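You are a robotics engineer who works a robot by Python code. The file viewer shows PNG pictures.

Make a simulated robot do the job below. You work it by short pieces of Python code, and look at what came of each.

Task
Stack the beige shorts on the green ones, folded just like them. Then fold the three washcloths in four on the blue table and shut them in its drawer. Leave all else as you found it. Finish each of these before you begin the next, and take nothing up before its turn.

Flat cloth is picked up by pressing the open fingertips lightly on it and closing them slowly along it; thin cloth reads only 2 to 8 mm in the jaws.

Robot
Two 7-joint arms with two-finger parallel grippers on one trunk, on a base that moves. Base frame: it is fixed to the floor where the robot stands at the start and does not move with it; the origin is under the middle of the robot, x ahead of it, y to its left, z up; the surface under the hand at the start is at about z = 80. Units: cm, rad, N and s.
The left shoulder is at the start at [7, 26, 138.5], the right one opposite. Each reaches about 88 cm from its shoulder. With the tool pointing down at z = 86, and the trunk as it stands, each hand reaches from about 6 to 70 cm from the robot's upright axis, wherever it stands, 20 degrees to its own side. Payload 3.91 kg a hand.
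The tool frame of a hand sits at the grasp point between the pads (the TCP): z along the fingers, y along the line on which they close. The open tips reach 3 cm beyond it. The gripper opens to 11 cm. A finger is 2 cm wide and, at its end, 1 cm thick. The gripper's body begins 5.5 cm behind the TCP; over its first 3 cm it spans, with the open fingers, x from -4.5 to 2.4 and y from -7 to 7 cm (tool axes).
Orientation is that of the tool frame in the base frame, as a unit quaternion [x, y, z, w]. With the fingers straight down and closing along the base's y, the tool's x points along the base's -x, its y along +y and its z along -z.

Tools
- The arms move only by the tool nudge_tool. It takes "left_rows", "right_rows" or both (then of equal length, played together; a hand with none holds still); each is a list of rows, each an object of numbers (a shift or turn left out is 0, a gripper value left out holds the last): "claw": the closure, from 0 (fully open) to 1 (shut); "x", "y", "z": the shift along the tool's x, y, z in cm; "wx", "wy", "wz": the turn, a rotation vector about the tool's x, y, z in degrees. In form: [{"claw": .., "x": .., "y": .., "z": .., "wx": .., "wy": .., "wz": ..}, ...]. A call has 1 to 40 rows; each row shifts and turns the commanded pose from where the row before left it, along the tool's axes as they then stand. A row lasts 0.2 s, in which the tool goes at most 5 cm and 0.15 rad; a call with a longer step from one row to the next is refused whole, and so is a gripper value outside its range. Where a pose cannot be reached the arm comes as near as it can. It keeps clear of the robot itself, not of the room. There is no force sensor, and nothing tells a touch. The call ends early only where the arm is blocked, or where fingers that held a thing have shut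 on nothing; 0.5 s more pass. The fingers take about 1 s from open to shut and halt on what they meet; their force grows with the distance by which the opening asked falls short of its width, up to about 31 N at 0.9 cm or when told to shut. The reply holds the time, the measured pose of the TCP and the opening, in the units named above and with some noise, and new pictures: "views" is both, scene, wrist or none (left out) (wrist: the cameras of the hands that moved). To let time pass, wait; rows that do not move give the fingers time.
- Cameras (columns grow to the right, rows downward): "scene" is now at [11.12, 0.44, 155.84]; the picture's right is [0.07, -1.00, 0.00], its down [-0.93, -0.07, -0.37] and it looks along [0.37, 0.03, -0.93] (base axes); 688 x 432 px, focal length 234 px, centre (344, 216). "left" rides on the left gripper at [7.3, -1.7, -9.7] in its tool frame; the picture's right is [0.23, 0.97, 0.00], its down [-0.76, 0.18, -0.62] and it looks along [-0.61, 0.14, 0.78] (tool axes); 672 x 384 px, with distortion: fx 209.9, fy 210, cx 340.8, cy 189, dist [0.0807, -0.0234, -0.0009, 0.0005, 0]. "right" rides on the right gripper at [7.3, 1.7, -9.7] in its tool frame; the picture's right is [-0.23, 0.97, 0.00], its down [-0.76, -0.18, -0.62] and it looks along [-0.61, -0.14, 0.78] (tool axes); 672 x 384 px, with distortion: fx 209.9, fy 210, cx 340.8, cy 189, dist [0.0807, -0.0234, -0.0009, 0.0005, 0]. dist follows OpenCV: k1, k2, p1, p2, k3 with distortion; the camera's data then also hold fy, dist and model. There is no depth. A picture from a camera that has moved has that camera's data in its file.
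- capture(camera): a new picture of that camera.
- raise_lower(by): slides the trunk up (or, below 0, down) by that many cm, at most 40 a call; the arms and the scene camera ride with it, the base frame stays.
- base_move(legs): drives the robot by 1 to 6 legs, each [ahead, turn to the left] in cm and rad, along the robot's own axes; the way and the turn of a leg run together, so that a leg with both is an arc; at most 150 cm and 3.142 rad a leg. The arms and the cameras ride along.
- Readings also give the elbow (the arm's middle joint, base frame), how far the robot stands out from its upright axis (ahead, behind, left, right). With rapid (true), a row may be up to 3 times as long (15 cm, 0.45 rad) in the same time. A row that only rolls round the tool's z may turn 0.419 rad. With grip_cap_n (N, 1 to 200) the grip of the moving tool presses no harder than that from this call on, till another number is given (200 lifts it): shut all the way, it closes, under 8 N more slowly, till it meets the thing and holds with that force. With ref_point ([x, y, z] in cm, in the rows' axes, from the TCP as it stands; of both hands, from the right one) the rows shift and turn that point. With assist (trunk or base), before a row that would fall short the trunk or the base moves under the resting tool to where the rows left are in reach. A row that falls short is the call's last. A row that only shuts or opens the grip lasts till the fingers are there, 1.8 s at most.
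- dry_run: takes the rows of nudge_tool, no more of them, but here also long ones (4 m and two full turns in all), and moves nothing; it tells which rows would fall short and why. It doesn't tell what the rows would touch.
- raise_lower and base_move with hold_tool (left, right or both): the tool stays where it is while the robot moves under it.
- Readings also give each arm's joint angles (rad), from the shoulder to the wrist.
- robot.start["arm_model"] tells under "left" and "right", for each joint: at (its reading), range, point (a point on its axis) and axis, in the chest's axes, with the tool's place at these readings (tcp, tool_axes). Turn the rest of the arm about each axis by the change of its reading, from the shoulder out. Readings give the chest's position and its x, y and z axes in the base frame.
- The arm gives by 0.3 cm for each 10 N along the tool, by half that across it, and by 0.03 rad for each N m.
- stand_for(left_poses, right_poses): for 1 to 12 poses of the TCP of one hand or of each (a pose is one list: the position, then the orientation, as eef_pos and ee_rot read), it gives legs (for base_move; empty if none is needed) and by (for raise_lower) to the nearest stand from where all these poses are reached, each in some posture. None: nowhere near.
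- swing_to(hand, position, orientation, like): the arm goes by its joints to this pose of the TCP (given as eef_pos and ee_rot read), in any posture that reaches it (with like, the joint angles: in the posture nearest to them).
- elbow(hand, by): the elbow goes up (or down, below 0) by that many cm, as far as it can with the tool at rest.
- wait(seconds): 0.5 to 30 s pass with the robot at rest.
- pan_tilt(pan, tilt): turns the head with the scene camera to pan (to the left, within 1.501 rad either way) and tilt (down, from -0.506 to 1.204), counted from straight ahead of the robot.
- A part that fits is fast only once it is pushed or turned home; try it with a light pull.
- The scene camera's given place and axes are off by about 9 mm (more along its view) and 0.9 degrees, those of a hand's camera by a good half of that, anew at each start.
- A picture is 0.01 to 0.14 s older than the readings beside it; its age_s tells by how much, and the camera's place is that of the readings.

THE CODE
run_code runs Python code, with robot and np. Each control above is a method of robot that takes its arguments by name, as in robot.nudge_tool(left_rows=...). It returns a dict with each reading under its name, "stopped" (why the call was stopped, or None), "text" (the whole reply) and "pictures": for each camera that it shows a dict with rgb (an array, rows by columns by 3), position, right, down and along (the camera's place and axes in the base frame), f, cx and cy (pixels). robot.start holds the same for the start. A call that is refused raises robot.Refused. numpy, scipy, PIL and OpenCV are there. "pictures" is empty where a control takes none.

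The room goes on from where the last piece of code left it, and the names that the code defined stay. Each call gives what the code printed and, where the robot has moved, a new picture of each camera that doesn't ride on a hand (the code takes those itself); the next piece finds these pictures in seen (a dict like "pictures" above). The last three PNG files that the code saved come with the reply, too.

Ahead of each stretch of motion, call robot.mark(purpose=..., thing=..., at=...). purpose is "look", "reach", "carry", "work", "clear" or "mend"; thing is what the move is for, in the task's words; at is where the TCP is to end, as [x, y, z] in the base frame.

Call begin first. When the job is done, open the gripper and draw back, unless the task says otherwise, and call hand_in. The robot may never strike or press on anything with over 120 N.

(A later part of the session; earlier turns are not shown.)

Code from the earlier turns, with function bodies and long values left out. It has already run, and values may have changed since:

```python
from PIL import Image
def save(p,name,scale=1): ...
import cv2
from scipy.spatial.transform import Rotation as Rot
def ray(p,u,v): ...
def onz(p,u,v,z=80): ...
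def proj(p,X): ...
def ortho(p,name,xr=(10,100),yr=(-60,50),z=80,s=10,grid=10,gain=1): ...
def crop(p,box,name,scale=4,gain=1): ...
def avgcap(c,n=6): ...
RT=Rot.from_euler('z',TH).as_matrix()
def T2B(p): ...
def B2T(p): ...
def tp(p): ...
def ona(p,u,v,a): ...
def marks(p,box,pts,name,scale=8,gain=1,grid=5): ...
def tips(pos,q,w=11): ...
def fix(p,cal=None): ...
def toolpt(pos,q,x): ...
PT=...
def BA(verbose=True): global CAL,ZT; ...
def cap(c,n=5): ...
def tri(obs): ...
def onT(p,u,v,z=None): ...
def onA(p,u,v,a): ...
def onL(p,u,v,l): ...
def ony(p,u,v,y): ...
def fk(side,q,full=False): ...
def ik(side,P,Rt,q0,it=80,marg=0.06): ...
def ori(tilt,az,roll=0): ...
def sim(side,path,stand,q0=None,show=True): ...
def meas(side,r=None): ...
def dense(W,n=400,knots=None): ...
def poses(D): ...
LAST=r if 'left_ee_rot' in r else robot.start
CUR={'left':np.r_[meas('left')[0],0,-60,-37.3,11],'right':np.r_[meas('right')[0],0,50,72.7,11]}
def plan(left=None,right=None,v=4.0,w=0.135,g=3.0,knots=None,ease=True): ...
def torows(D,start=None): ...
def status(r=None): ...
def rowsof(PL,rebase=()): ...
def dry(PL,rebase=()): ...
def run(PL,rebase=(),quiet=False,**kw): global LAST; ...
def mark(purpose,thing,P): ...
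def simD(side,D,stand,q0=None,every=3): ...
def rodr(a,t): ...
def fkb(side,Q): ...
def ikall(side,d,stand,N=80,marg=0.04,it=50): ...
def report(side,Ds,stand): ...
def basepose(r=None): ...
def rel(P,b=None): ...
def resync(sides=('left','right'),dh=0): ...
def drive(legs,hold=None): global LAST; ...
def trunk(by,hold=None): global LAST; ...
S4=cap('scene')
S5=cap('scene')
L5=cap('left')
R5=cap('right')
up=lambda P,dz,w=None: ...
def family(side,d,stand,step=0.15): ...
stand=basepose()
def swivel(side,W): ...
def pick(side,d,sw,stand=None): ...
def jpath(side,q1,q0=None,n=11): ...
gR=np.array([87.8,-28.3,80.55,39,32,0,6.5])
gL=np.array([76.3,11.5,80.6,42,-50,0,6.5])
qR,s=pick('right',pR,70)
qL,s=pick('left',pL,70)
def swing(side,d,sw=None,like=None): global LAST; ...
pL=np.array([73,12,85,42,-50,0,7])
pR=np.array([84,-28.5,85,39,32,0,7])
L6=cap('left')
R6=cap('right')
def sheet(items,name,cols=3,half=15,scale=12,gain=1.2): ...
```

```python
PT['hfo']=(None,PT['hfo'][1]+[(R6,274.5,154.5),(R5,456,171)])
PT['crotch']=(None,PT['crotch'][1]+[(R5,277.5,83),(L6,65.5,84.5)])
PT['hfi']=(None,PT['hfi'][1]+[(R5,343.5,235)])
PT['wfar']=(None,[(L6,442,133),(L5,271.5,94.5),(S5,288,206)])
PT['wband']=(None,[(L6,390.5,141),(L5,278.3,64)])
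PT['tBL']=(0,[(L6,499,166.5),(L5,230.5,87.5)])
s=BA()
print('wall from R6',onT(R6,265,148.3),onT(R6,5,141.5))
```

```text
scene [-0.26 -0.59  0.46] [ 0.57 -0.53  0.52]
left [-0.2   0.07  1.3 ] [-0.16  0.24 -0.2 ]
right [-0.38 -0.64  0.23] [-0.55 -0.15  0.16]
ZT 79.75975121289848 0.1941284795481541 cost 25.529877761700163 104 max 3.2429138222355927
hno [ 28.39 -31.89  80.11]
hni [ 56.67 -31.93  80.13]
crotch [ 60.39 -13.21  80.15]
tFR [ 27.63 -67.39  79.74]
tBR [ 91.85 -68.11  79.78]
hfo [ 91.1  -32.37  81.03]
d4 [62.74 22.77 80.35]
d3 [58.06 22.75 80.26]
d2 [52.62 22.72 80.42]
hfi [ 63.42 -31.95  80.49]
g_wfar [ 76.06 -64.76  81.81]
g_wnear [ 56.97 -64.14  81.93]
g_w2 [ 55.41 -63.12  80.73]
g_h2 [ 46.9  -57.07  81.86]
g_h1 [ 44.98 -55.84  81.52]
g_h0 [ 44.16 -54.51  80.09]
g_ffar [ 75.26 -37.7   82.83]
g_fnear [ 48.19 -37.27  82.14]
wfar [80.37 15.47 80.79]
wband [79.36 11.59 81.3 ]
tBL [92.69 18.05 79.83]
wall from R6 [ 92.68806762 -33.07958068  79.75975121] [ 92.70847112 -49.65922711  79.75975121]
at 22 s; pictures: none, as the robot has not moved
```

```python
gR=np.array([88.0,-27.7,80.9,39,32,0,6.5]); gL=np.array([76.3,10.7,80.9,42,-50,0,6.5])
PL2=plan(left=[gL,[73.5,11,85,46,-54,25,0],[68,11,89.5,52,-60,70,0]],right=[gR,[82,-28,88,45,40,-25,0],[70,-28,95,52,52,-65,0]]); dry(PL2)
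st2=np.array([-7,-10,2.6,124.5])
for d in [[54,-28,95,52,52,-65],[42,-28,91,62,72,-135],[35,-28,83.5,70,85,-180]]: family('right',d,st2)
for d in [[52,11,89.5,52,-60,70],[46,11,83.5,66,-88,180]]: family('left',d,st2)
```

```text
rows 14
every row is in reach
right [ 54 -28  95  52  52 -65]
  sw  45 [ 0.59  0.55 -0.18  1.8  -1.39 -0.42 -0.04] elb [ 23. -54.  99.]
  sw  60 [ 0.66  0.72 -0.47  1.83 -1.14 -0.32  0.03] elb [ 22. -59. 103.]
  sw  75 [ 0.82  0.87 -0.82  1.86 -0.89 -0.24  0.12] elb [ 23. -62. 108.]
  sw  90 [ 1.1   0.97 -1.29  1.88 -0.62 -0.18  0.22] elb [ 24. -64. 114.]
  sw 105 [ 1.45  0.97 -1.83  1.89 -0.33 -0.14  0.32] elb [ 26. -64. 121.]
  sw 120 [ 1.73  0.88 -2.29  1.9  -0.06 -0.13  0.43] elb [ 28. -62. 127.]
right [  42  -28   91   62   72 -135]
  sw  45 [ 0.26  0.58  0.03  1.9  -1.43 -0.04 -1.62] elb [ 13. -56.  95.]
  sw  60 [ 0.28  0.77 -0.22  1.93 -1.14  0.04 -1.57] elb [ 13. -61.  99.]
  sw  75 [ 0.38  0.95 -0.54  1.96 -0.84  0.11 -1.5 ] elb [ 14. -65. 104.]
  sw  90 [ 0.64  1.09 -1.01  1.97 -0.52  0.15 -1.43] elb [ 16. -67. 110.]
  sw 105 [ 1.1   1.14 -1.68  1.98 -0.2   0.18 -1.34] elb [ 19. -68. 116.]
  sw 124 [ 1.58  1.02 -2.43  1.98  0.22  0.18 -1.23] elb [ 24. -66. 122.]
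right [  35.  -28.   84.   70.   85. -180.]
  sw  60 [ 0.12  0.66 -0.14  1.68 -1.32  0.27 -2.84] elb [  9. -58.  95.]
  sw  75 [ 0.18  0.83 -0.43  1.73 -1.01  0.38 -2.75] elb [ 10. -62.  99.]
  sw  90 [ 0.34  0.99 -0.83  1.77 -0.66  0.46 -2.63] elb [ 12. -66. 104.]
  sw 105 [ 0.68  1.08 -1.41  1.79 -0.28  0.51 -2.49] elb [ 16. -67. 109.]
  sw 121 [ 1.08  1.05 -2.05  1.79  0.12  0.52 -2.34] elb [ 21. -66. 113.]
left [ 52.  11.  90.  52. -60.  70.]
  sw  45 [ 0.59  0.5  -0.23  1.55 -1.38 -0.3  -0.49] elb [19. 35. 98.]
  sw  60 [ 0.66  0.65 -0.52  1.6  -1.15 -0.16 -0.39] elb [ 19.  39. 102.]
  sw  75 [ 0.81  0.78 -0.86  1.64 -0.9  -0.04 -0.28] elb [ 20.  42. 106.]
  sw  90 [ 1.03  0.86 -1.3   1.67 -0.62  0.05 -0.14] elb [ 21.  44. 112.]
  sw 103 [ 1.27  0.88 -1.7   1.69 -0.37  0.09 -0.02] elb [ 23.  45. 116.]
  sw 120 [ 1.56  0.8  -2.23  1.7  -0.03  0.12  0.15] elb [ 26.  43. 122.]
left [ 46.  11.  84.  66. -88. 180.]
  sw  90 [ 0.85  0.7  -1.07  1.16 -1.04  0.64 -2.86] elb [ 22.  40. 105.]
  sw 104 [ 1.03  0.78 -1.55  1.28 -0.55  0.78 -2.54] elb [ 23.  42. 110.]
  sw 120 [ 1.26  0.75 -2.1   1.32  0.06  0.82 -2.17] elb [ 25.  41. 114.]
at 22 s; pictures: scene
```

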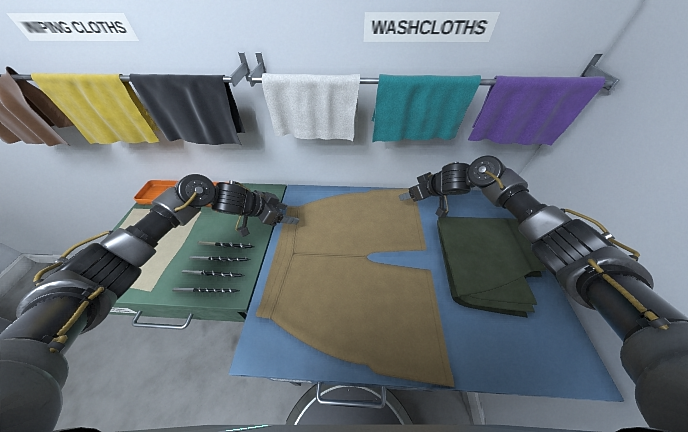

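```python
mark('reach','beige shorts',gR)
gL[2]=gR[2]=81.0
run(plan(left=[np.r_[75.8,10.8,82.5,gL[3:]],gL],right=[np.r_[87.4,-27.8,82.5,gR[3:]],gR],v=2.5))
def step(dz,sides=('left','right'),quiet=False):
    return run(plan(**{s:[up(CUR[s],dz if np.isscalar(dz) else dz[s])] for s in sides},v=1,ease=False),quiet=quiet)
step(-0.3)
```

```text
left tip [76.29 10.72 81.01] err [-0.01  0.02  0.01] rot [ 0.1  0.1 -0.2] w 6.5 elb [ 42.  34. 104.] q [ 0.89  0.5  -0.91  1.15 -0.91 -0.2   0.81]
right tip [ 87.98 -27.71  81.  ] err [-0.02 -0.01  0.  ] rot [-0.  -0.2 -0. ] w 6.5 elb [ 50. -44. 107.] q [ 1.03  0.33 -0.91  0.71 -0.76 -0.31  0.88]
base [ 9.1 -9.5] 2.6 chest z 124.45 t 23.5 stopped None
left tip [76.3  10.72 80.92] err [-0.    0.02  0.22] rot [ 0.1 -0.2 -0.1] w 6.5 elb [ 42.  34. 104.] q [ 0.89  0.5  -0.91  1.14 -0.9  -0.2   0.8 ]
right tip [ 87.97 -27.71  80.89] err [-0.03 -0.01  0.19] rot [-0.  -0.4 -0.1] w 6.5 elb [ 50. -44. 107.] q [ 1.03  0.33 -0.91  0.7  -0.75 -0.31  0.88]
base [ 9.1 -9.5] 2.6 chest z 124.46 t 24.0 stopped None
at 24 s; pictures: scene
```

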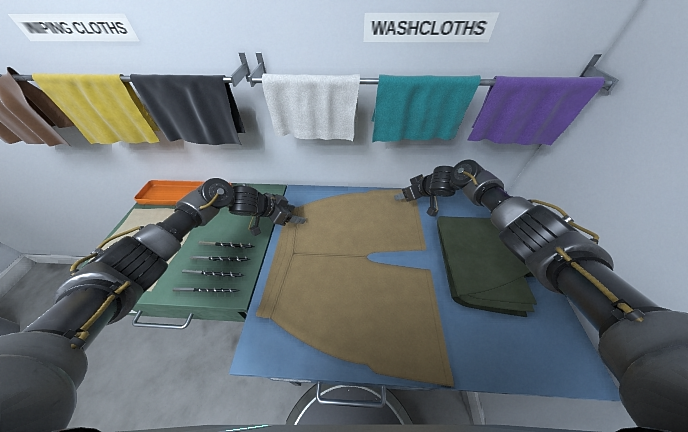

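```python
La=cap('left',2); Ra=cap('right',2)
mark('reach','beige shorts',gR)
run(plan(left=[up(CUR['left'],-0.15,5.8),up(CUR['left'],-0.15,0)],right=[up(CUR['right'],-0.15,5.8),up(CUR['right'],-0.15,0)],g=0.6,ease=False))
Lb=cap('left',2); Rb=cap('right',2)
def pair(ps,name,scale=1):
    w=int(ps[0]['rgb'].shape[1]*scale); h=int(ps[0]['rgb'].shape[0]*scale); im=Image.new('RGB',(w*min(2,len(ps)),h*((len(ps)+1)//2)))
    for i,p in enumerate(ps): im.paste(Image.fromarray(p['rgb']).resize((w,h),Image.BICUBIC),(w*(i%2),h*(i//2)))
    im.save(name)
pair([La,Ra,Lb,Rb],'a.png')
```

```text
STOPPED clock: 28.7
left_eef_pos: [64.66, 40.1, 83.17]
left_ee_rot: [0.22, 0.905, -0.085, 0.353]
left_width: 0.68
left_joint angles: [0.887, 0.501, -0.908, 1.143, -0.897, -0.195, 0.803]
left_elbow: [25.3, 47.3, 104.2]
right_eef_pos: [90.7, 7.01, 83.21]
right_ee_rot: [-0.433, 0.835, 0.157, 0.301]
right_width: 0.38
right_joint angles: [1.028, 0.326, -0.906, 0.702, -0.75, -0.298, 0.876]
right_elbow: [62.6, -21.19, 107.2]
left joints allow a turn about the tool's z of: [4.712, -3.665]
right joints allow a turn about the tool's z of: [5.934, -5.061]
trunk travel left (down, up): [-75.5, 18.5]
robot x, y, heading: [12.03, -5.29, 0.441]
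stands out: [80.0, 28.0, 50.0, 44.0]
chest position: [11.68, -5.62, 124.44]
chest axes: [[0.9046, 0.4263, 0.0005], [-0.4263, 0.9046, -0.0001], [-0.0005, -0.0001, 1.0]]
head pan, tilt: [0.0, 0.881]
stopped in row 10 (left hand): the held thing left the tool; the commanded pose is now the measured one
left tip [76.43 10.5  80.96] err [ 0.13 -0.2   0.41] rot [-0.4 -0.4  0. ] w 0.68 elb [ 42.  34. 104.] q [ 0.89  0.5  -0.91  1.14 -0.9  -0.2   0.8 ]
right tip [ 88.  -27.5  80.9] err [0.   0.2  0.35] rot [ 0.4 -0.5  0.2] w 0.38 elb [ 50. -44. 107.] q [ 1.03  0.33 -0.91  0.7  -0.75 -0.3   0.88]
base [ 9.1 -9.5] 2.6 chest z 124.44 t 28.7 stopped stopped in row 10 (left hand): the held thing left the tool; the commanded pose is now the measured one
at 29 s; pictures: scene, a.png
```

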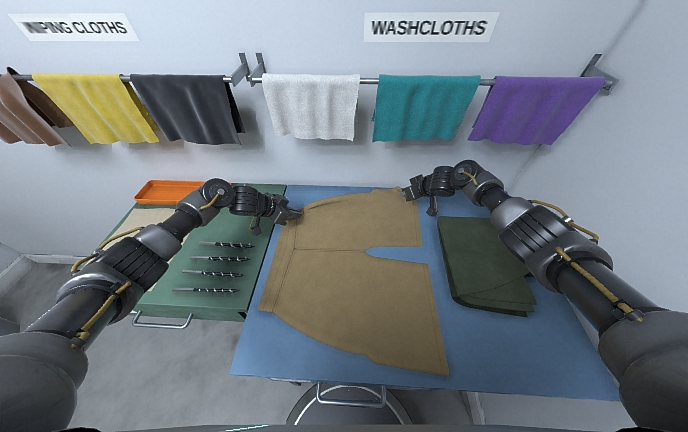

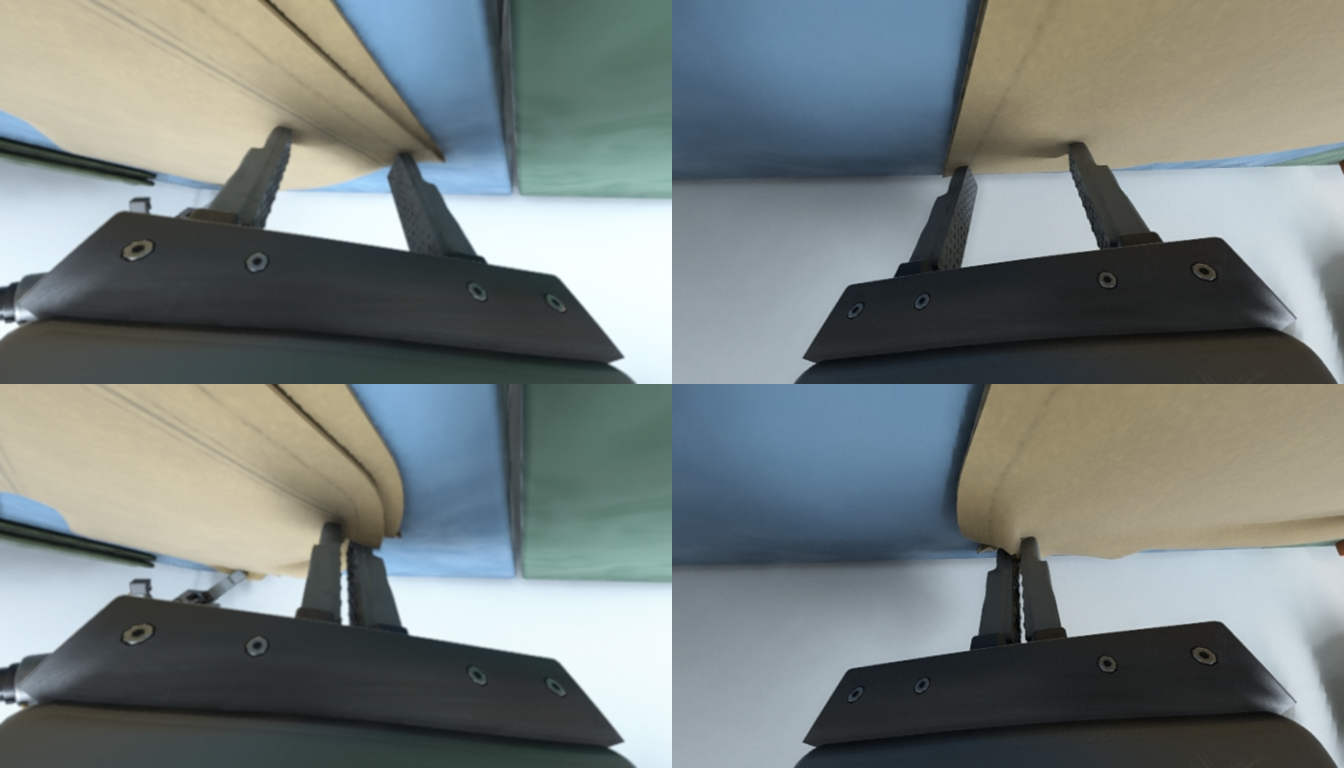

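```python
S7=cap('scene')
def top(p,name='o.png',xr=(20,95),yr=(-70,25),s=13,z=None,gain=1.2,grid=5): return ortho(tp(fix(p)),name,xr=xr,yr=yr,s=s,z=80.4 if z is None else z,gain=gain,grid=grid)
top(S7)
a=marks(Lb,(290,110,430,230),[],None,5,1.0); b=marks(Rb,(270,110,410,230),[],None,5,1.3)
im=Image.new('RGB',(1400,600)); im.paste(a,(0,0)); im.paste(b,(700,0)); im.save('a.png')
```

```text
at 29 s; pictures: o.png, a.png
```

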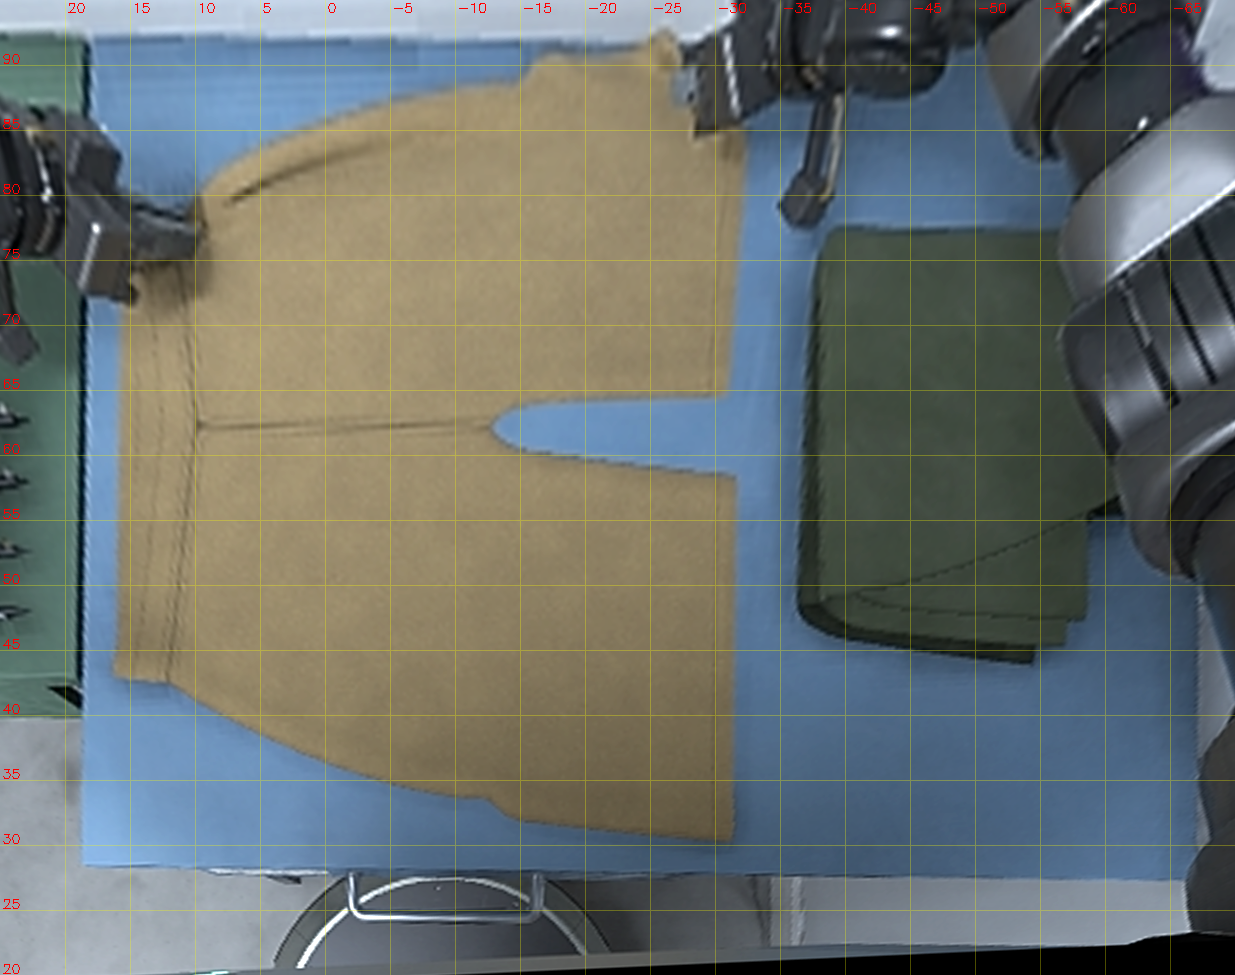

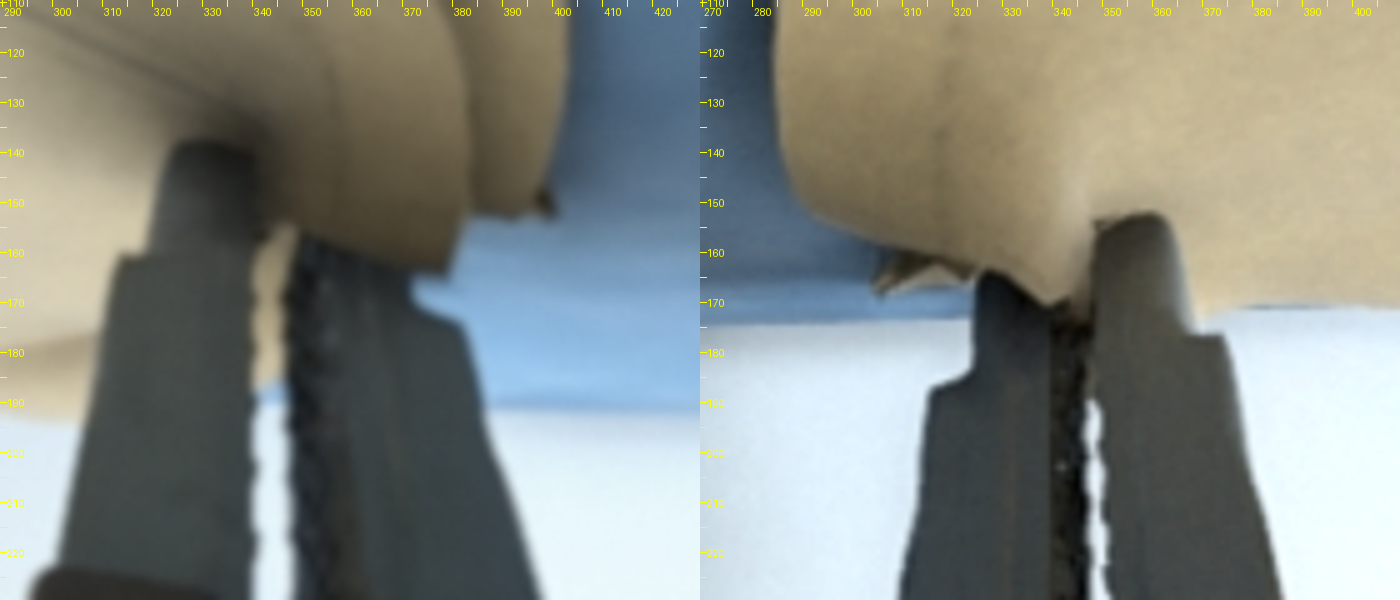

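```python
resync(); CUR['left'][6]=CUR['right'][6]=0
eL=np.array([70.5,10.7,90,48,-56,50,0]); eR=np.array([77,-27.7,96.5,48,45,-50,0])
PL=plan(left=[[75.4,10.6,84,44,-52,12,0],eL],right=[[85.8,-27.6,86,42,36,-12,0],eR],v=2.6,w=0.11)
r=dry(PL)
if 'every row' in r['text']:
    mark('work','beige shorts',[37,-28,83.5,65,80,-180])
    run(PL)
    pair([cap('left',2),cap('right',2)],'a.png')
```

```text
rows 11
every row is in reach
left tip [70.53 10.48 89.81] err [ 0.03 -0.22 -0.19] rot [-0.3  0.2 -0.2] w 0.37 elb [ 38.  41. 108.] q [ 0.94  0.74 -0.99  1.58 -0.9  -0.1   0.18]
right tip [ 77.1  -27.59  96.36] err [ 0.1   0.11 -0.14] rot [0.3 0.2 0.2] w 0.36 elb [ 44. -58. 111.] q [ 1.04  0.75 -0.95  1.62 -0.95 -0.27  0.46]
base [ 9.1 -9.5] 2.6 chest z 124.45 t 31.6 stopped None
at 32 s; pictures: scene, a.png
```

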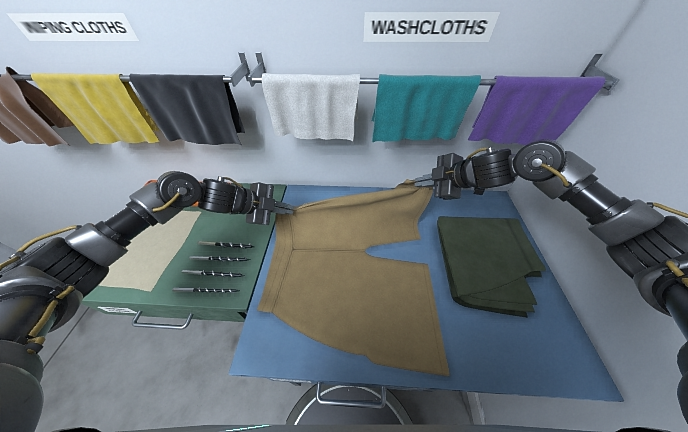

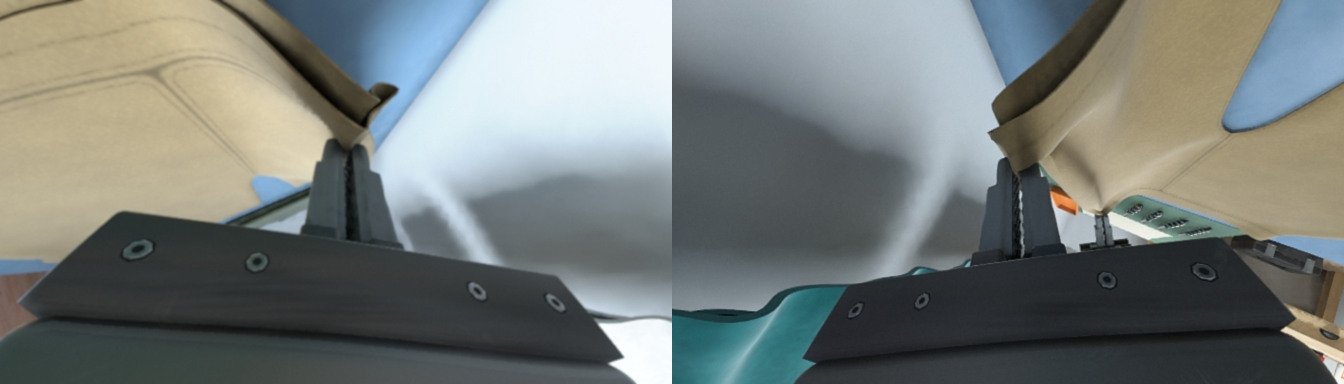

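```python
trunk(17,hold='both')
resync()
fL=np.array([50,10.8,84,62,-80,175,0]); fR=np.array([38.5,-27.7,84.5,64,75,-175,0])
WL=[[62,10.7,92,52,-62,90,0],[54.5,10.8,89,57,-72,135,0],fL]; WR=[[62,-27.7,100,52,55,-90,0],[47,-27.7,95,58,66,-135,0],fR]
PL=plan(left=WL,right=WR,v=2.8,w=0.12); r=dry(PL)
for d in WR: family('right',d,basepose())
```

```text
left tip [70.49 10.42 89.8 ] err [-0.01 -0.28 -0.2 ] rot [-0.3  0.3 -0.2] w 0.37 elb [ 38.  36. 118.] q [ 0.76  0.58 -1.11  1.16 -0.62  0.05 -0.17]
right tip [ 77.04 -27.63  96.33] err [ 0.04  0.07 -0.17] rot [0.4 0.1 0.2] w 0.36 elb [ 42. -55. 121.] q [ 0.82  0.66 -1.07  1.32 -0.58 -0.17  0.12]
base [ 9.1 -9.5] 2.6 chest z 141.2 t 35.3 stopped None
rows 23
every row is in reach
right [ 62. -28. 100.  52.  55. -90.]
  sw  30 [ 0.22  0.35  0.12  1.81 -1.42 -0.51 -0.88] elb [ 28. -48. 107.]
  sw  45 [ 0.22  0.54 -0.13  1.84 -1.18 -0.41 -0.81] elb [ 28. -54. 110.]
  sw  60 [ 0.28  0.71 -0.4   1.86 -0.93 -0.32 -0.73] elb [ 29. -59. 114.]
  sw  75 [ 0.43  0.87 -0.74  1.88 -0.67 -0.26 -0.63] elb [ 31. -62. 119.]
  sw  90 [ 0.7   0.98 -1.21  1.9  -0.4  -0.22 -0.53] elb [ 34. -64. 124.]
  sw 103 [ 1.02  1.   -1.69  1.9  -0.16 -0.2  -0.43] elb [ 38. -65. 129.]
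  sw 123 [ 1.41  0.89 -2.33  1.9   0.2  -0.2  -0.29] elb [ 43. -62. 135.]
right [  47.  -28.   95.   58.   66. -135.]
  sw  37 [-0.18  0.34  0.27  1.95 -1.43 -0.25 -1.98] elb [ 14. -49. 106.]
  sw  45 [-0.2   0.45  0.14  1.96 -1.26 -0.2  -1.95] elb [ 14. -52. 107.]
  sw  59 [-0.21  0.63 -0.08  1.98 -1.   -0.14 -1.9 ] elb [ 14. -58. 110.]
  sw  75 [-0.15  0.83 -0.37  2.   -0.69 -0.08 -1.83] elb [ 17. -63. 115.]
  sw  90 [ 0.02  1.   -0.75  2.01 -0.4  -0.05 -1.76] elb [ 21. -66. 119.]
  sw 105 [ 0.38  1.11 -1.31  2.02 -0.08 -0.04 -1.68] elb [ 26. -68. 123.]
  sw 120 [ 0.85  1.09 -1.98  2.01  0.23 -0.04 -1.6 ] elb [ 32. -67. 127.]
right [  38.  -28.   84.   64.   75. -175.]
  sw  90 [-0.22  0.76 -0.52  1.63 -0.65  0.28 -2.96] elb [ 14. -60. 113.]
  sw 105 [-0.05  0.9  -0.93  1.66 -0.3   0.34 -2.8 ] elb [ 19. -63. 116.]
  sw 120 [ 0.23  0.97 -1.44  1.66  0.05  0.35 -2.64] elb [ 24. -65. 118.]
at 36 s; pictures: scene
```

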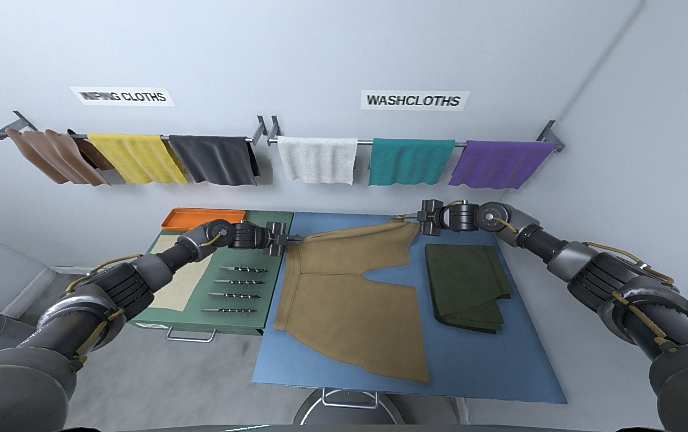

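```python
S8=cap('scene',2)
E=np.array(LAST['right_elbow']); pf=fix(S8); d=E-pf['position']; d/=np.linalg.norm(d); e1=np.cross(d,[0,0,1]); e1/=np.linalg.norm(e1); e2=np.cross(d,e1)
pts=[proj(pf,E+rad*(np.cos(t)*e1+np.sin(t)*e2)) for rad in (5,) for t in np.linspace(0,2*np.pi,24)]+[proj(pf,E)]
marks(S8,(530,200,688,380),pts,'a.png',5,1.4,10)
# side wall with frame: resample the plane l=-68.3 from the oblique picture
pf=tp(fix(S4)); A,Z=np.meshgrid(np.arange(60,-30,-0.15),np.arange(150,0,-0.15)); uv=proj(pf,np.stack([A,np.full_like(A,-68.3),Z],-1)).astype(np.float32)
im=cv2.remap(S4['rgb'],uv[...,0],uv[...,1],cv2.INTER_CUBIC)
for a in range(-20,60,10): c=int((60-a)/0.15); cv2.line(im,(c,0),(c,20),(255,0,0)); cv2.putText(im,str(a),(c+2,14),0,0.45,(255,0,0))
for z in range(10,150,10): c=int((150-z)/0.15); cv2.line(im,(0,c),(20,c),(255,0,0)); cv2.putText(im,str(z),(2,c-2),0,0.45,(255,0,0))
Image.fromarray(im).save('b.png')
print(onT(S4,378,322,0),onT(S4,408,345,0),onT(S4,433,368,0))
```

```text
[ 3.33084418e+01 -6.64032313e+01  2.84217094e-14] [ 12.03914411 -67.7707782    0.        ] [ -4.79666435 -67.10888734   0.        ]
at 36 s; pictures: a.png, b.png
```

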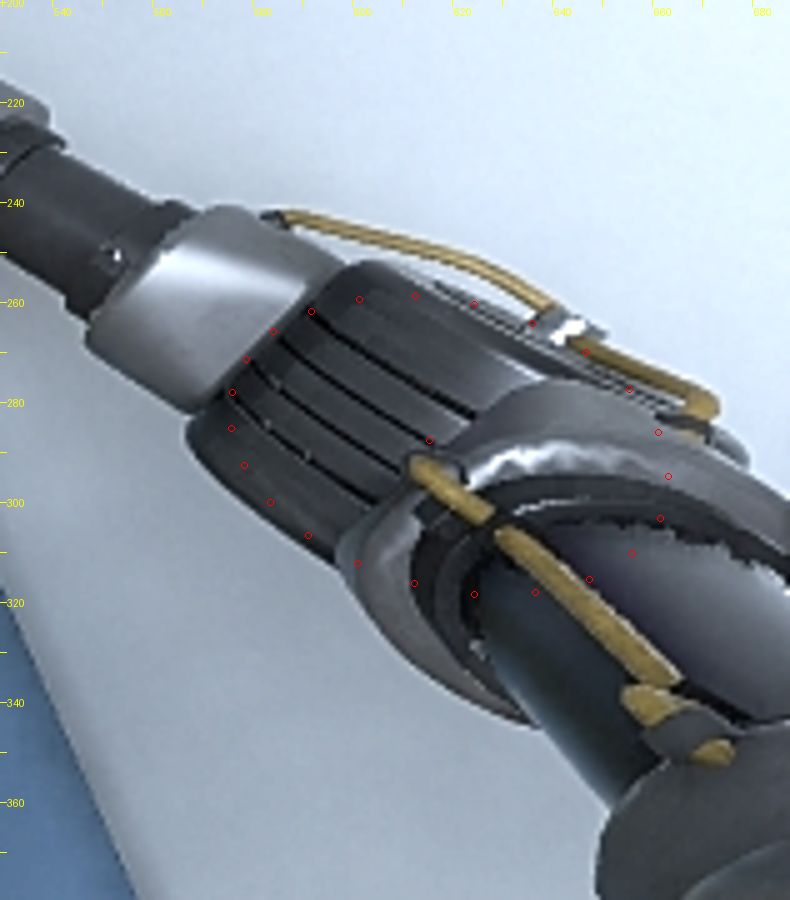

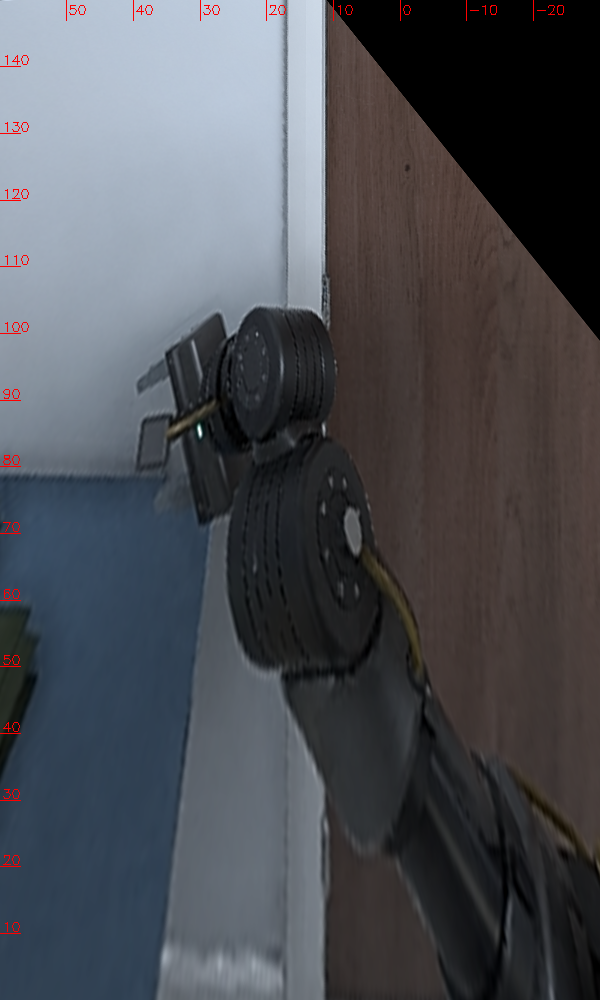

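```python
def elbow(side,by):
    global LAST
    LAST=robot.elbow(hand=side,by=by); status()
mark('work','beige shorts',[37,-28,83.5,65,70,-150])
elbow('right',-6)
WL=[[62,10.7,92,52,-62,90,0],[54.5,10.8,89,57,-72,135,0],fL]; fR=np.array([38.5,-27.7,84.5,62,66,-150,0]); WR=[[62,-27.7,100,50,50,-85,0],[47,-27.7,95,56,58,-122,0],fR]
PL=plan(left=WL,right=WR,v=2.8,w=0.12); r=dry(PL)
simD('right',PL['right'],basepose(),np.array(LAST['right_joint angles']),2)
```

```text
left tip [70.51 10.46 89.81] err [0.02 0.04 0.02] rot [0.1 0.  0. ] w 0.37 elb [ 38.  36. 118.] q [ 0.76  0.58 -1.12  1.15 -0.62  0.06 -0.17]
right tip [ 77.07 -27.58  96.3 ] err [ 0.03  0.05 -0.03] rot [-0.1  0.1 -0.1] w 0.36 elb [ 39. -51. 115.] q [ 0.6   0.48 -0.49  1.26 -0.87 -0.37 -0.22]
base [ 9.1 -9.5] 2.6 chest z 141.5 t 37.2 stopped None
rows 22
every row is in reach
[ 77. -28.  96.  48.  45. -50.] e0.0 [ 0.6   0.48 -0.49  1.26 -0.87 -0.37 -0.22] elb [ 39. -51. 115.] wr [ 66. -39. 111.]
[ 73. -28.  98.  48.  46. -58.] e0.0 [ 0.53  0.56 -0.5   1.47 -0.89 -0.4  -0.24] elb [ 37. -53. 115.] wr [ 62. -40. 113.]
[ 69. -28.  99.  49.  48. -69.] e0.0 [ 0.45  0.64 -0.51  1.68 -0.89 -0.42 -0.32] elb [ 34. -56. 115.] wr [ 58. -40. 114.]
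[ 64. -28. 100.  50.  49. -79.] e0.0 [ 0.36  0.72 -0.51  1.84 -0.86 -0.42 -0.45] elb [ 31. -59. 115.] wr [ 53. -40. 114.]
[ 60. -28. 100.  50.  51. -89.] e0.0 [ 0.26  0.79 -0.52  1.97 -0.79 -0.41 -0.62] elb [ 28. -61. 115.] wr [ 49. -41. 114.]
[ 56. -28.  99.  52.  53. -99.] e0.0 [ 0.14  0.84 -0.51  2.05 -0.69 -0.39 -0.86] elb [ 24. -62. 116.] wr [ 45. -41. 113.]
[  52.  -28.   98.   54.   55. -109.] e0.0 [ 0.    0.87 -0.51  2.08 -0.58 -0.33 -1.14] elb [ 21. -63. 116.] wr [ 42. -42. 111.]
[  48.  -28.   96.   55.   57. -118.] e0.0 [-0.12  0.89 -0.52  2.08 -0.48 -0.26 -1.42] elb [ 18. -64. 116.] wr [ 38. -43. 108.]
[  45.  -28.   94.   57.   59. -127.] e0.0 [-0.2   0.89 -0.54  2.05 -0.4  -0.17 -1.69] elb [ 16. -64. 117.] wr [ 36. -44. 106.]
[  42.  -28.   91.   59.   62. -136.] e0.0 [-0.26  0.88 -0.57  1.97 -0.35 -0.05 -1.96] elb [ 14. -64. 116.] wr [ 34. -44. 102.]
[  40.  -28.   88.   61.   64. -144.] e0.0 [-0.28  0.85 -0.63  1.85 -0.32  0.08 -2.21] elb [ 13. -63. 116.] wr [ 32. -45.  98.]
[  38.  -28.   84.   62.   66. -150.] e0.0 [-0.26  0.82 -0.68  1.72 -0.32  0.2  -2.39] elb [ 13. -62. 114.] wr [ 31. -45.  95.]
at 37 s; pictures: scene
```

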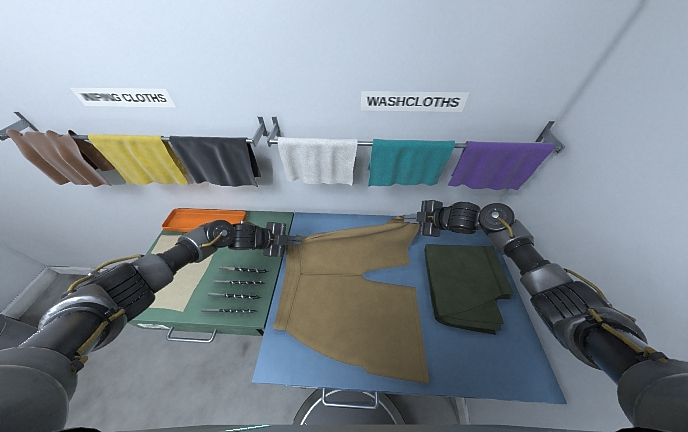

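```python
b=basepose(); b2=b.copy(); b2[0]-=16*np.cos(np.radians(b[2])); b2[1]-=16*np.sin(np.radians(b[2]))
q=np.array(LAST['right_joint angles'])
sh=np.r_[b2[:2]-b[:2],0,0,0,0,0]
fR=np.array([38.5,-27.7,84.5,64,70,-160,0]); fL=np.array([50,10.8,84,62,-80,170,0])
D=dense([CUR['right']+sh,[52,-28,96,54,55,-95,0],[43,-27.7,91,60,64,-135,0],fR],16)
simD('right',D,b2,q,2)
D=dense([CUR['left']+sh,[53,10.3,89,53,-64,95,0],[51.3,10.6,87,58,-72,135,0],fL],16)
simD('left',D,b2,np.array(LAST['left_joint angles']),2)
```

```text
[ 61. -28.  96.  48.  45. -50.] e0.0 [ 0.6   0.48 -0.49  1.26 -0.87 -0.37 -0.22] elb [ 23. -51. 115.] wr [ 50. -40. 111.]
[ 57. -28.  96.  51.  49. -68.] e0.0 [ 0.54  0.57 -0.56  1.39 -0.82 -0.28 -0.5 ] elb [ 21. -54. 115.] wr [ 46. -41. 110.]
[ 54. -28.  96.  53.  53. -86.] e0.0 [ 0.48  0.65 -0.62  1.5  -0.76 -0.19 -0.8 ] elb [ 18. -57. 115.] wr [ 43. -42. 109.]
[  50.  -28.   96.   55.   57. -104.] e0.0 [ 0.42  0.72 -0.68  1.58 -0.69 -0.11 -1.11] elb [ 16. -59. 115.] wr [ 40. -43. 108.]
[  46.  -28.   94.   58.   61. -121.] e0.0 [ 0.35  0.77 -0.74  1.61 -0.59  0.   -1.47] elb [ 14. -60. 115.] wr [ 37. -44. 105.]
[  43.  -28.   91.   60.   64. -135.] e0.0 [ 0.3   0.79 -0.81  1.57 -0.51  0.11 -1.8 ] elb [ 12. -61. 115.] wr [ 35. -45. 102.]
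[  41.  -28.   89.   62.   67. -147.] e0.0 [ 0.29  0.79 -0.88  1.51 -0.46  0.22 -2.07] elb [ 12. -61. 115.] wr [ 33. -46.  99.]
[  39.  -28.   86.   63.   69. -156.] e0.0 [ 0.29  0.77 -0.95  1.41 -0.42  0.33 -2.3 ] elb [ 12. -60. 114.] wr [ 32. -46.  96.]
[  38.  -28.   84.   64.   70. -160.] e0.0 [ 0.3   0.75 -0.98  1.35 -0.41  0.39 -2.4 ] elb [ 12. -59. 114.] wr [ 32. -46.  94.]
[ 55.  10.  90.  48. -57.  49.] e0.0 [ 0.76  0.58 -1.12  1.15 -0.62  0.06 -0.17] elb [ 22.  35. 118.] wr [ 45.  23. 104.]
[ 54.  10.  90.  50. -59.  68.] e0.0 [ 0.8   0.6  -1.22  1.13 -0.56  0.17 -0.49] elb [ 22.  36. 119.] wr [ 45.  25. 104.]
[ 53.  10.  89.  52. -62.  86.] e0.0 [ 0.83  0.6  -1.33  1.09 -0.49  0.29 -0.8 ] elb [ 22.  36. 120.] wr [ 45.  26. 103.]
[ 53.  10.  89.  54. -66. 103.] e0.0 [ 0.86  0.6  -1.44  1.04 -0.42  0.41 -1.09] elb [ 23.  36. 120.] wr [ 45.  27. 102.]
[ 52.  10.  88.  56. -69. 120.] e0.0 [ 0.88  0.58 -1.55  0.97 -0.34  0.54 -1.37] elb [ 23.  35. 120.] wr [ 45.  28. 100.]
[ 51.  11.  87.  58. -72. 135.] e0.0 [ 0.9   0.55 -1.65  0.88 -0.25  0.67 -1.62] elb [ 24.  34. 120.] wr [46. 28. 99.]
[ 51.  11.  86.  60. -75. 150.] e0.0 [ 0.9   0.5  -1.76  0.75 -0.15  0.81 -1.83] elb [ 25.  32. 120.] wr [46. 29. 97.]
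[ 50.  11.  85.  61. -78. 163.] e0.0 [ 0.88  0.41 -1.84  0.55 -0.03  0.99 -2.02] elb [ 25.  29. 118.] wr [46. 30. 95.]
[ 50.  11.  84.  62. -80. 170.] e0.0 [ 0.85  0.33 -1.86  0.37  0.03  1.11 -2.1 ] elb [ 25.  27. 116.] wr [47. 30. 94.]
at 37 s; pictures: none, as the robot has not moved
```

```python
b=basepose()
for sw in (20,5):
    q,s=pick('right',CUR['right'],sw); print('sw',s)
    D=dense([CUR['right'],[62,-27.7,98.5,50,50,-80,0],[47,-27.7,94,56,58,-115,0],[38.5,-27.7,84.5,62,66,-140,0]],16)
    simD('right',D,b,q,2)
```

```text
sw 20.02097326094587
[ 77. -28.  96.  48.  45. -50.] e0.0 [ 0.51  0.2   0.1   1.2  -1.1  -0.7  -0.6 ] elb [ 38. -42. 111.] wr [ 66. -39. 111.]
[ 71. -28.  98.  49.  47. -61.] e0.0 [ 0.38  0.24  0.11  1.49 -1.27 -0.7  -0.57] elb [ 34. -44. 109.] wr [ 60. -40. 112.]
[ 65. -28.  98.  49.  49. -74.] e0.0 [ 0.24  0.29  0.12  1.72 -1.35 -0.65 -0.65] elb [ 29. -46. 107.] wr [ 54. -40. 113.]
[ 59. -28.  98.  51.  51. -87.] e0.0 [ 0.09  0.32  0.14  1.91 -1.37 -0.57 -0.83] elb [ 24. -48. 106.] wr [ 48. -41. 112.]
[  52.  -28.   96.   53.   55. -102.] e0.0 [-0.1   0.33  0.19  2.   -1.32 -0.46 -1.2 ] elb [ 17. -48. 106.] wr [ 42. -42. 110.]
[  47.  -28.   94.   56.   58. -115.] e0.0 [-0.26  0.32  0.23  2.   -1.26 -0.34 -1.62] elb [ 11. -48. 106.] wr [ 37. -43. 106.]
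[  43.  -28.   91.   58.   61. -126.] e0.0 [-0.36  0.31  0.24  1.91 -1.21 -0.22 -2.01] elb [  8. -48. 107.] wr [ 34. -44. 102.]
[  40.  -28.   87.   61.   64. -136.] e0.0 [-0.4   0.32  0.2   1.75 -1.18 -0.1  -2.39] elb [  6. -48. 107.] wr [ 31. -45.  98.]
[  38.  -28.   84.   62.   66. -140.] e0.0 [-0.4   0.33  0.17  1.63 -1.17 -0.04 -2.57] elb [  6. -48. 107.] wr [ 31. -45.  95.]
sw 5.232444813357325
[ 77. -28.  96.  48.  45. -50.] e0.0 [ 0.52  0.08  0.34  1.18 -1.16 -0.87 -0.77] elb [ 38. -39. 110.] wr [ 66. -39. 111.]
[ 71. -28.  98.  49.  47. -61.] e0.0 [ 0.4   0.1   0.35  1.45 -1.41 -0.86 -0.7 ] elb [ 34. -39. 108.] wr [ 60. -40. 112.]
[ 65. -28.  98.  49.  49. -74.] e0.0 [ 0.25  0.24  0.18  1.71 -1.41 -0.68 -0.67] elb [ 29. -45. 107.] wr [ 54. -40. 113.]
[ 59. -28.  98.  51.  51. -87.] e0.0 [ 0.09  0.3   0.17  1.9  -1.4  -0.58 -0.84] elb [ 24. -47. 106.] wr [ 48. -41. 112.]
[  52.  -28.   96.   53.   55. -102.] e0.0 [-0.1   0.3   0.23  2.   -1.35 -0.47 -1.21] elb [ 17. -47. 105.] wr [ 42. -42. 110.]
[  47.  -28.   94.   56.   58. -115.] e0.0 [-0.26  0.29  0.27  2.   -1.3  -0.35 -1.63] elb [ 11. -47. 106.] wr [ 37. -43. 106.]
[  43.  -28.   91.   58.   61. -126.] e0.0 [-0.35  0.28  0.27  1.91 -1.26 -0.24 -2.02] elb [  8. -47. 107.] wr [ 34. -44. 102.]
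[  40.  -28.   87.   61.   64. -136.] e0.0 [-0.4   0.29  0.24  1.74 -1.22 -0.12 -2.41] elb [  6. -47. 107.] wr [ 31. -45.  98.]
[  38.  -28.   84.   62.   66. -140.] e0.0 [-0.39  0.3   0.21  1.62 -1.21 -0.06 -2.59] elb [  7. -48. 107.] wr [ 31. -45.  95.]
at 37 s; pictures: none, as the robot has not moved
```

```python
elbow('right',-3.2)
fR=np.array([39.5,-27.7,85.5,62,66,-145,0]); fL=np.array([50.5,10.7,85,60,-78,160,0])
WL=[[62,10.6,92,52,-62,88,0],[54.5,10.7,89,57,-72,130,0],fL]; WR=[[62,-27.7,99.5,50,50,-82,0],[47,-27.7,94.5,56,58,-118,0],fR]
PL=plan(left=WL,right=WR,v=2.8,w=0.12); r=dry(PL)
n=len(PL['left']); k=n*5//9
if 'every row' in r['text']:
    run({s:PL[s][:k+1] for s in PL})
    REST={s:PL[s][k:] for s in PL}
    pair([cap('left',2),cap('right',2)],'a.png')
```

```text
left tip [70.51 10.5  89.84] err [0.03 0.08 0.04] rot [ 0.  -0.1  0. ] w 0.37 elb [ 38.  36. 118.] q [ 0.76  0.58 -1.12  1.15 -0.62  0.06 -0.17]
right tip [ 77.05 -27.58  96.32] err [ 0.02  0.04 -0.01] rot [-0.1  0.1  0. ] w 0.36 elb [ 38. -46. 112.] q [ 0.53  0.32 -0.13  1.22 -1.02 -0.56 -0.44]
base [ 9.1 -9.5] 2.6 chest z 141.53 t 38.2 stopped None
rows 20
every row is in reach
left tip [57.66 10.83 90.87] err [0.   0.16 0.06] rot [0.3 0.2 0.3] w 0.36 elb [ 31.  44. 121.] q [ 0.68  0.85 -1.35  1.55 -0.38  0.17 -1.23]
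right tip [ 53.4  -27.67  97.77] err [0.04 0.03 0.16] rot [-0.2 -0.1 -0.3] w 0.36 elb [ 18. -54. 109.] q [-0.08  0.53 -0.04  2.05 -1.08 -0.43 -1.08]
base [ 9.1 -9.5] 2.6 chest z 141.47 t 41.1 stopped None
at 42 s; pictures: scene, a.png
```

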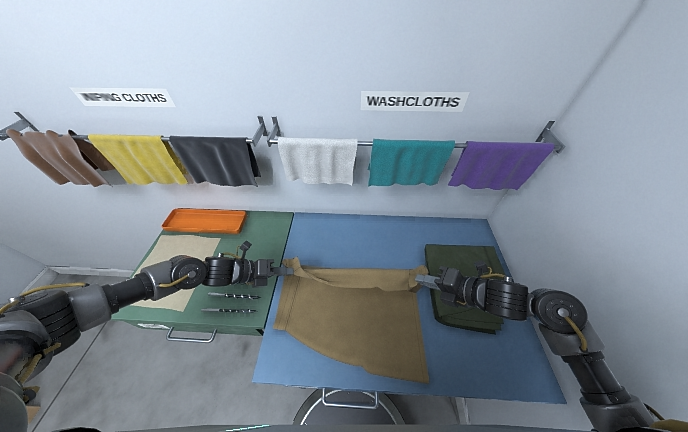

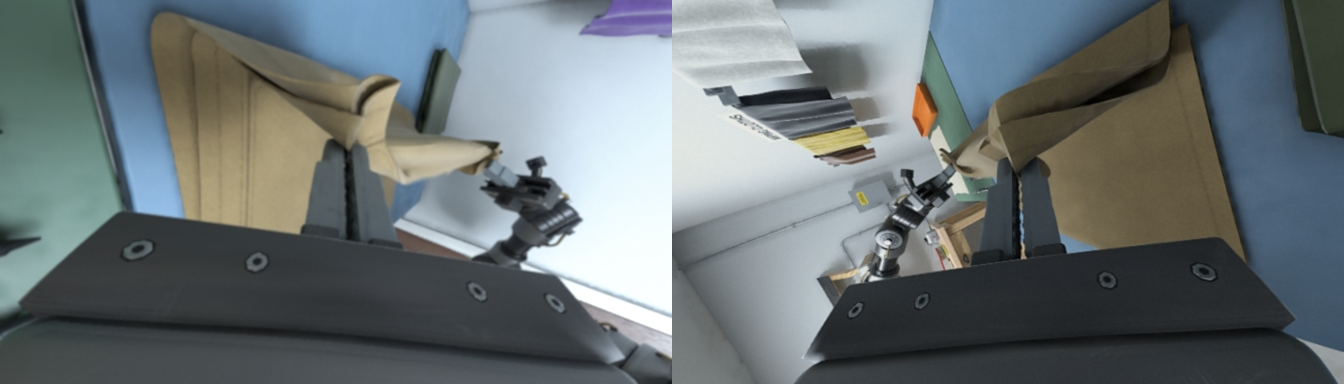

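```python
S9=cap('scene'); L9=cap('left'); R9=cap('right')
marks(S9,(250,230,460,400),[],'a.png',6,1.3,10)
marks(L9,(130,0,560,250),[],'b.png',3,1.0,10)
marks(R9,(230,0,600,270),[],'c.png',3.5,1.4,10)
```

```text
at 43 s; pictures: a.png, b.png, c.png
```

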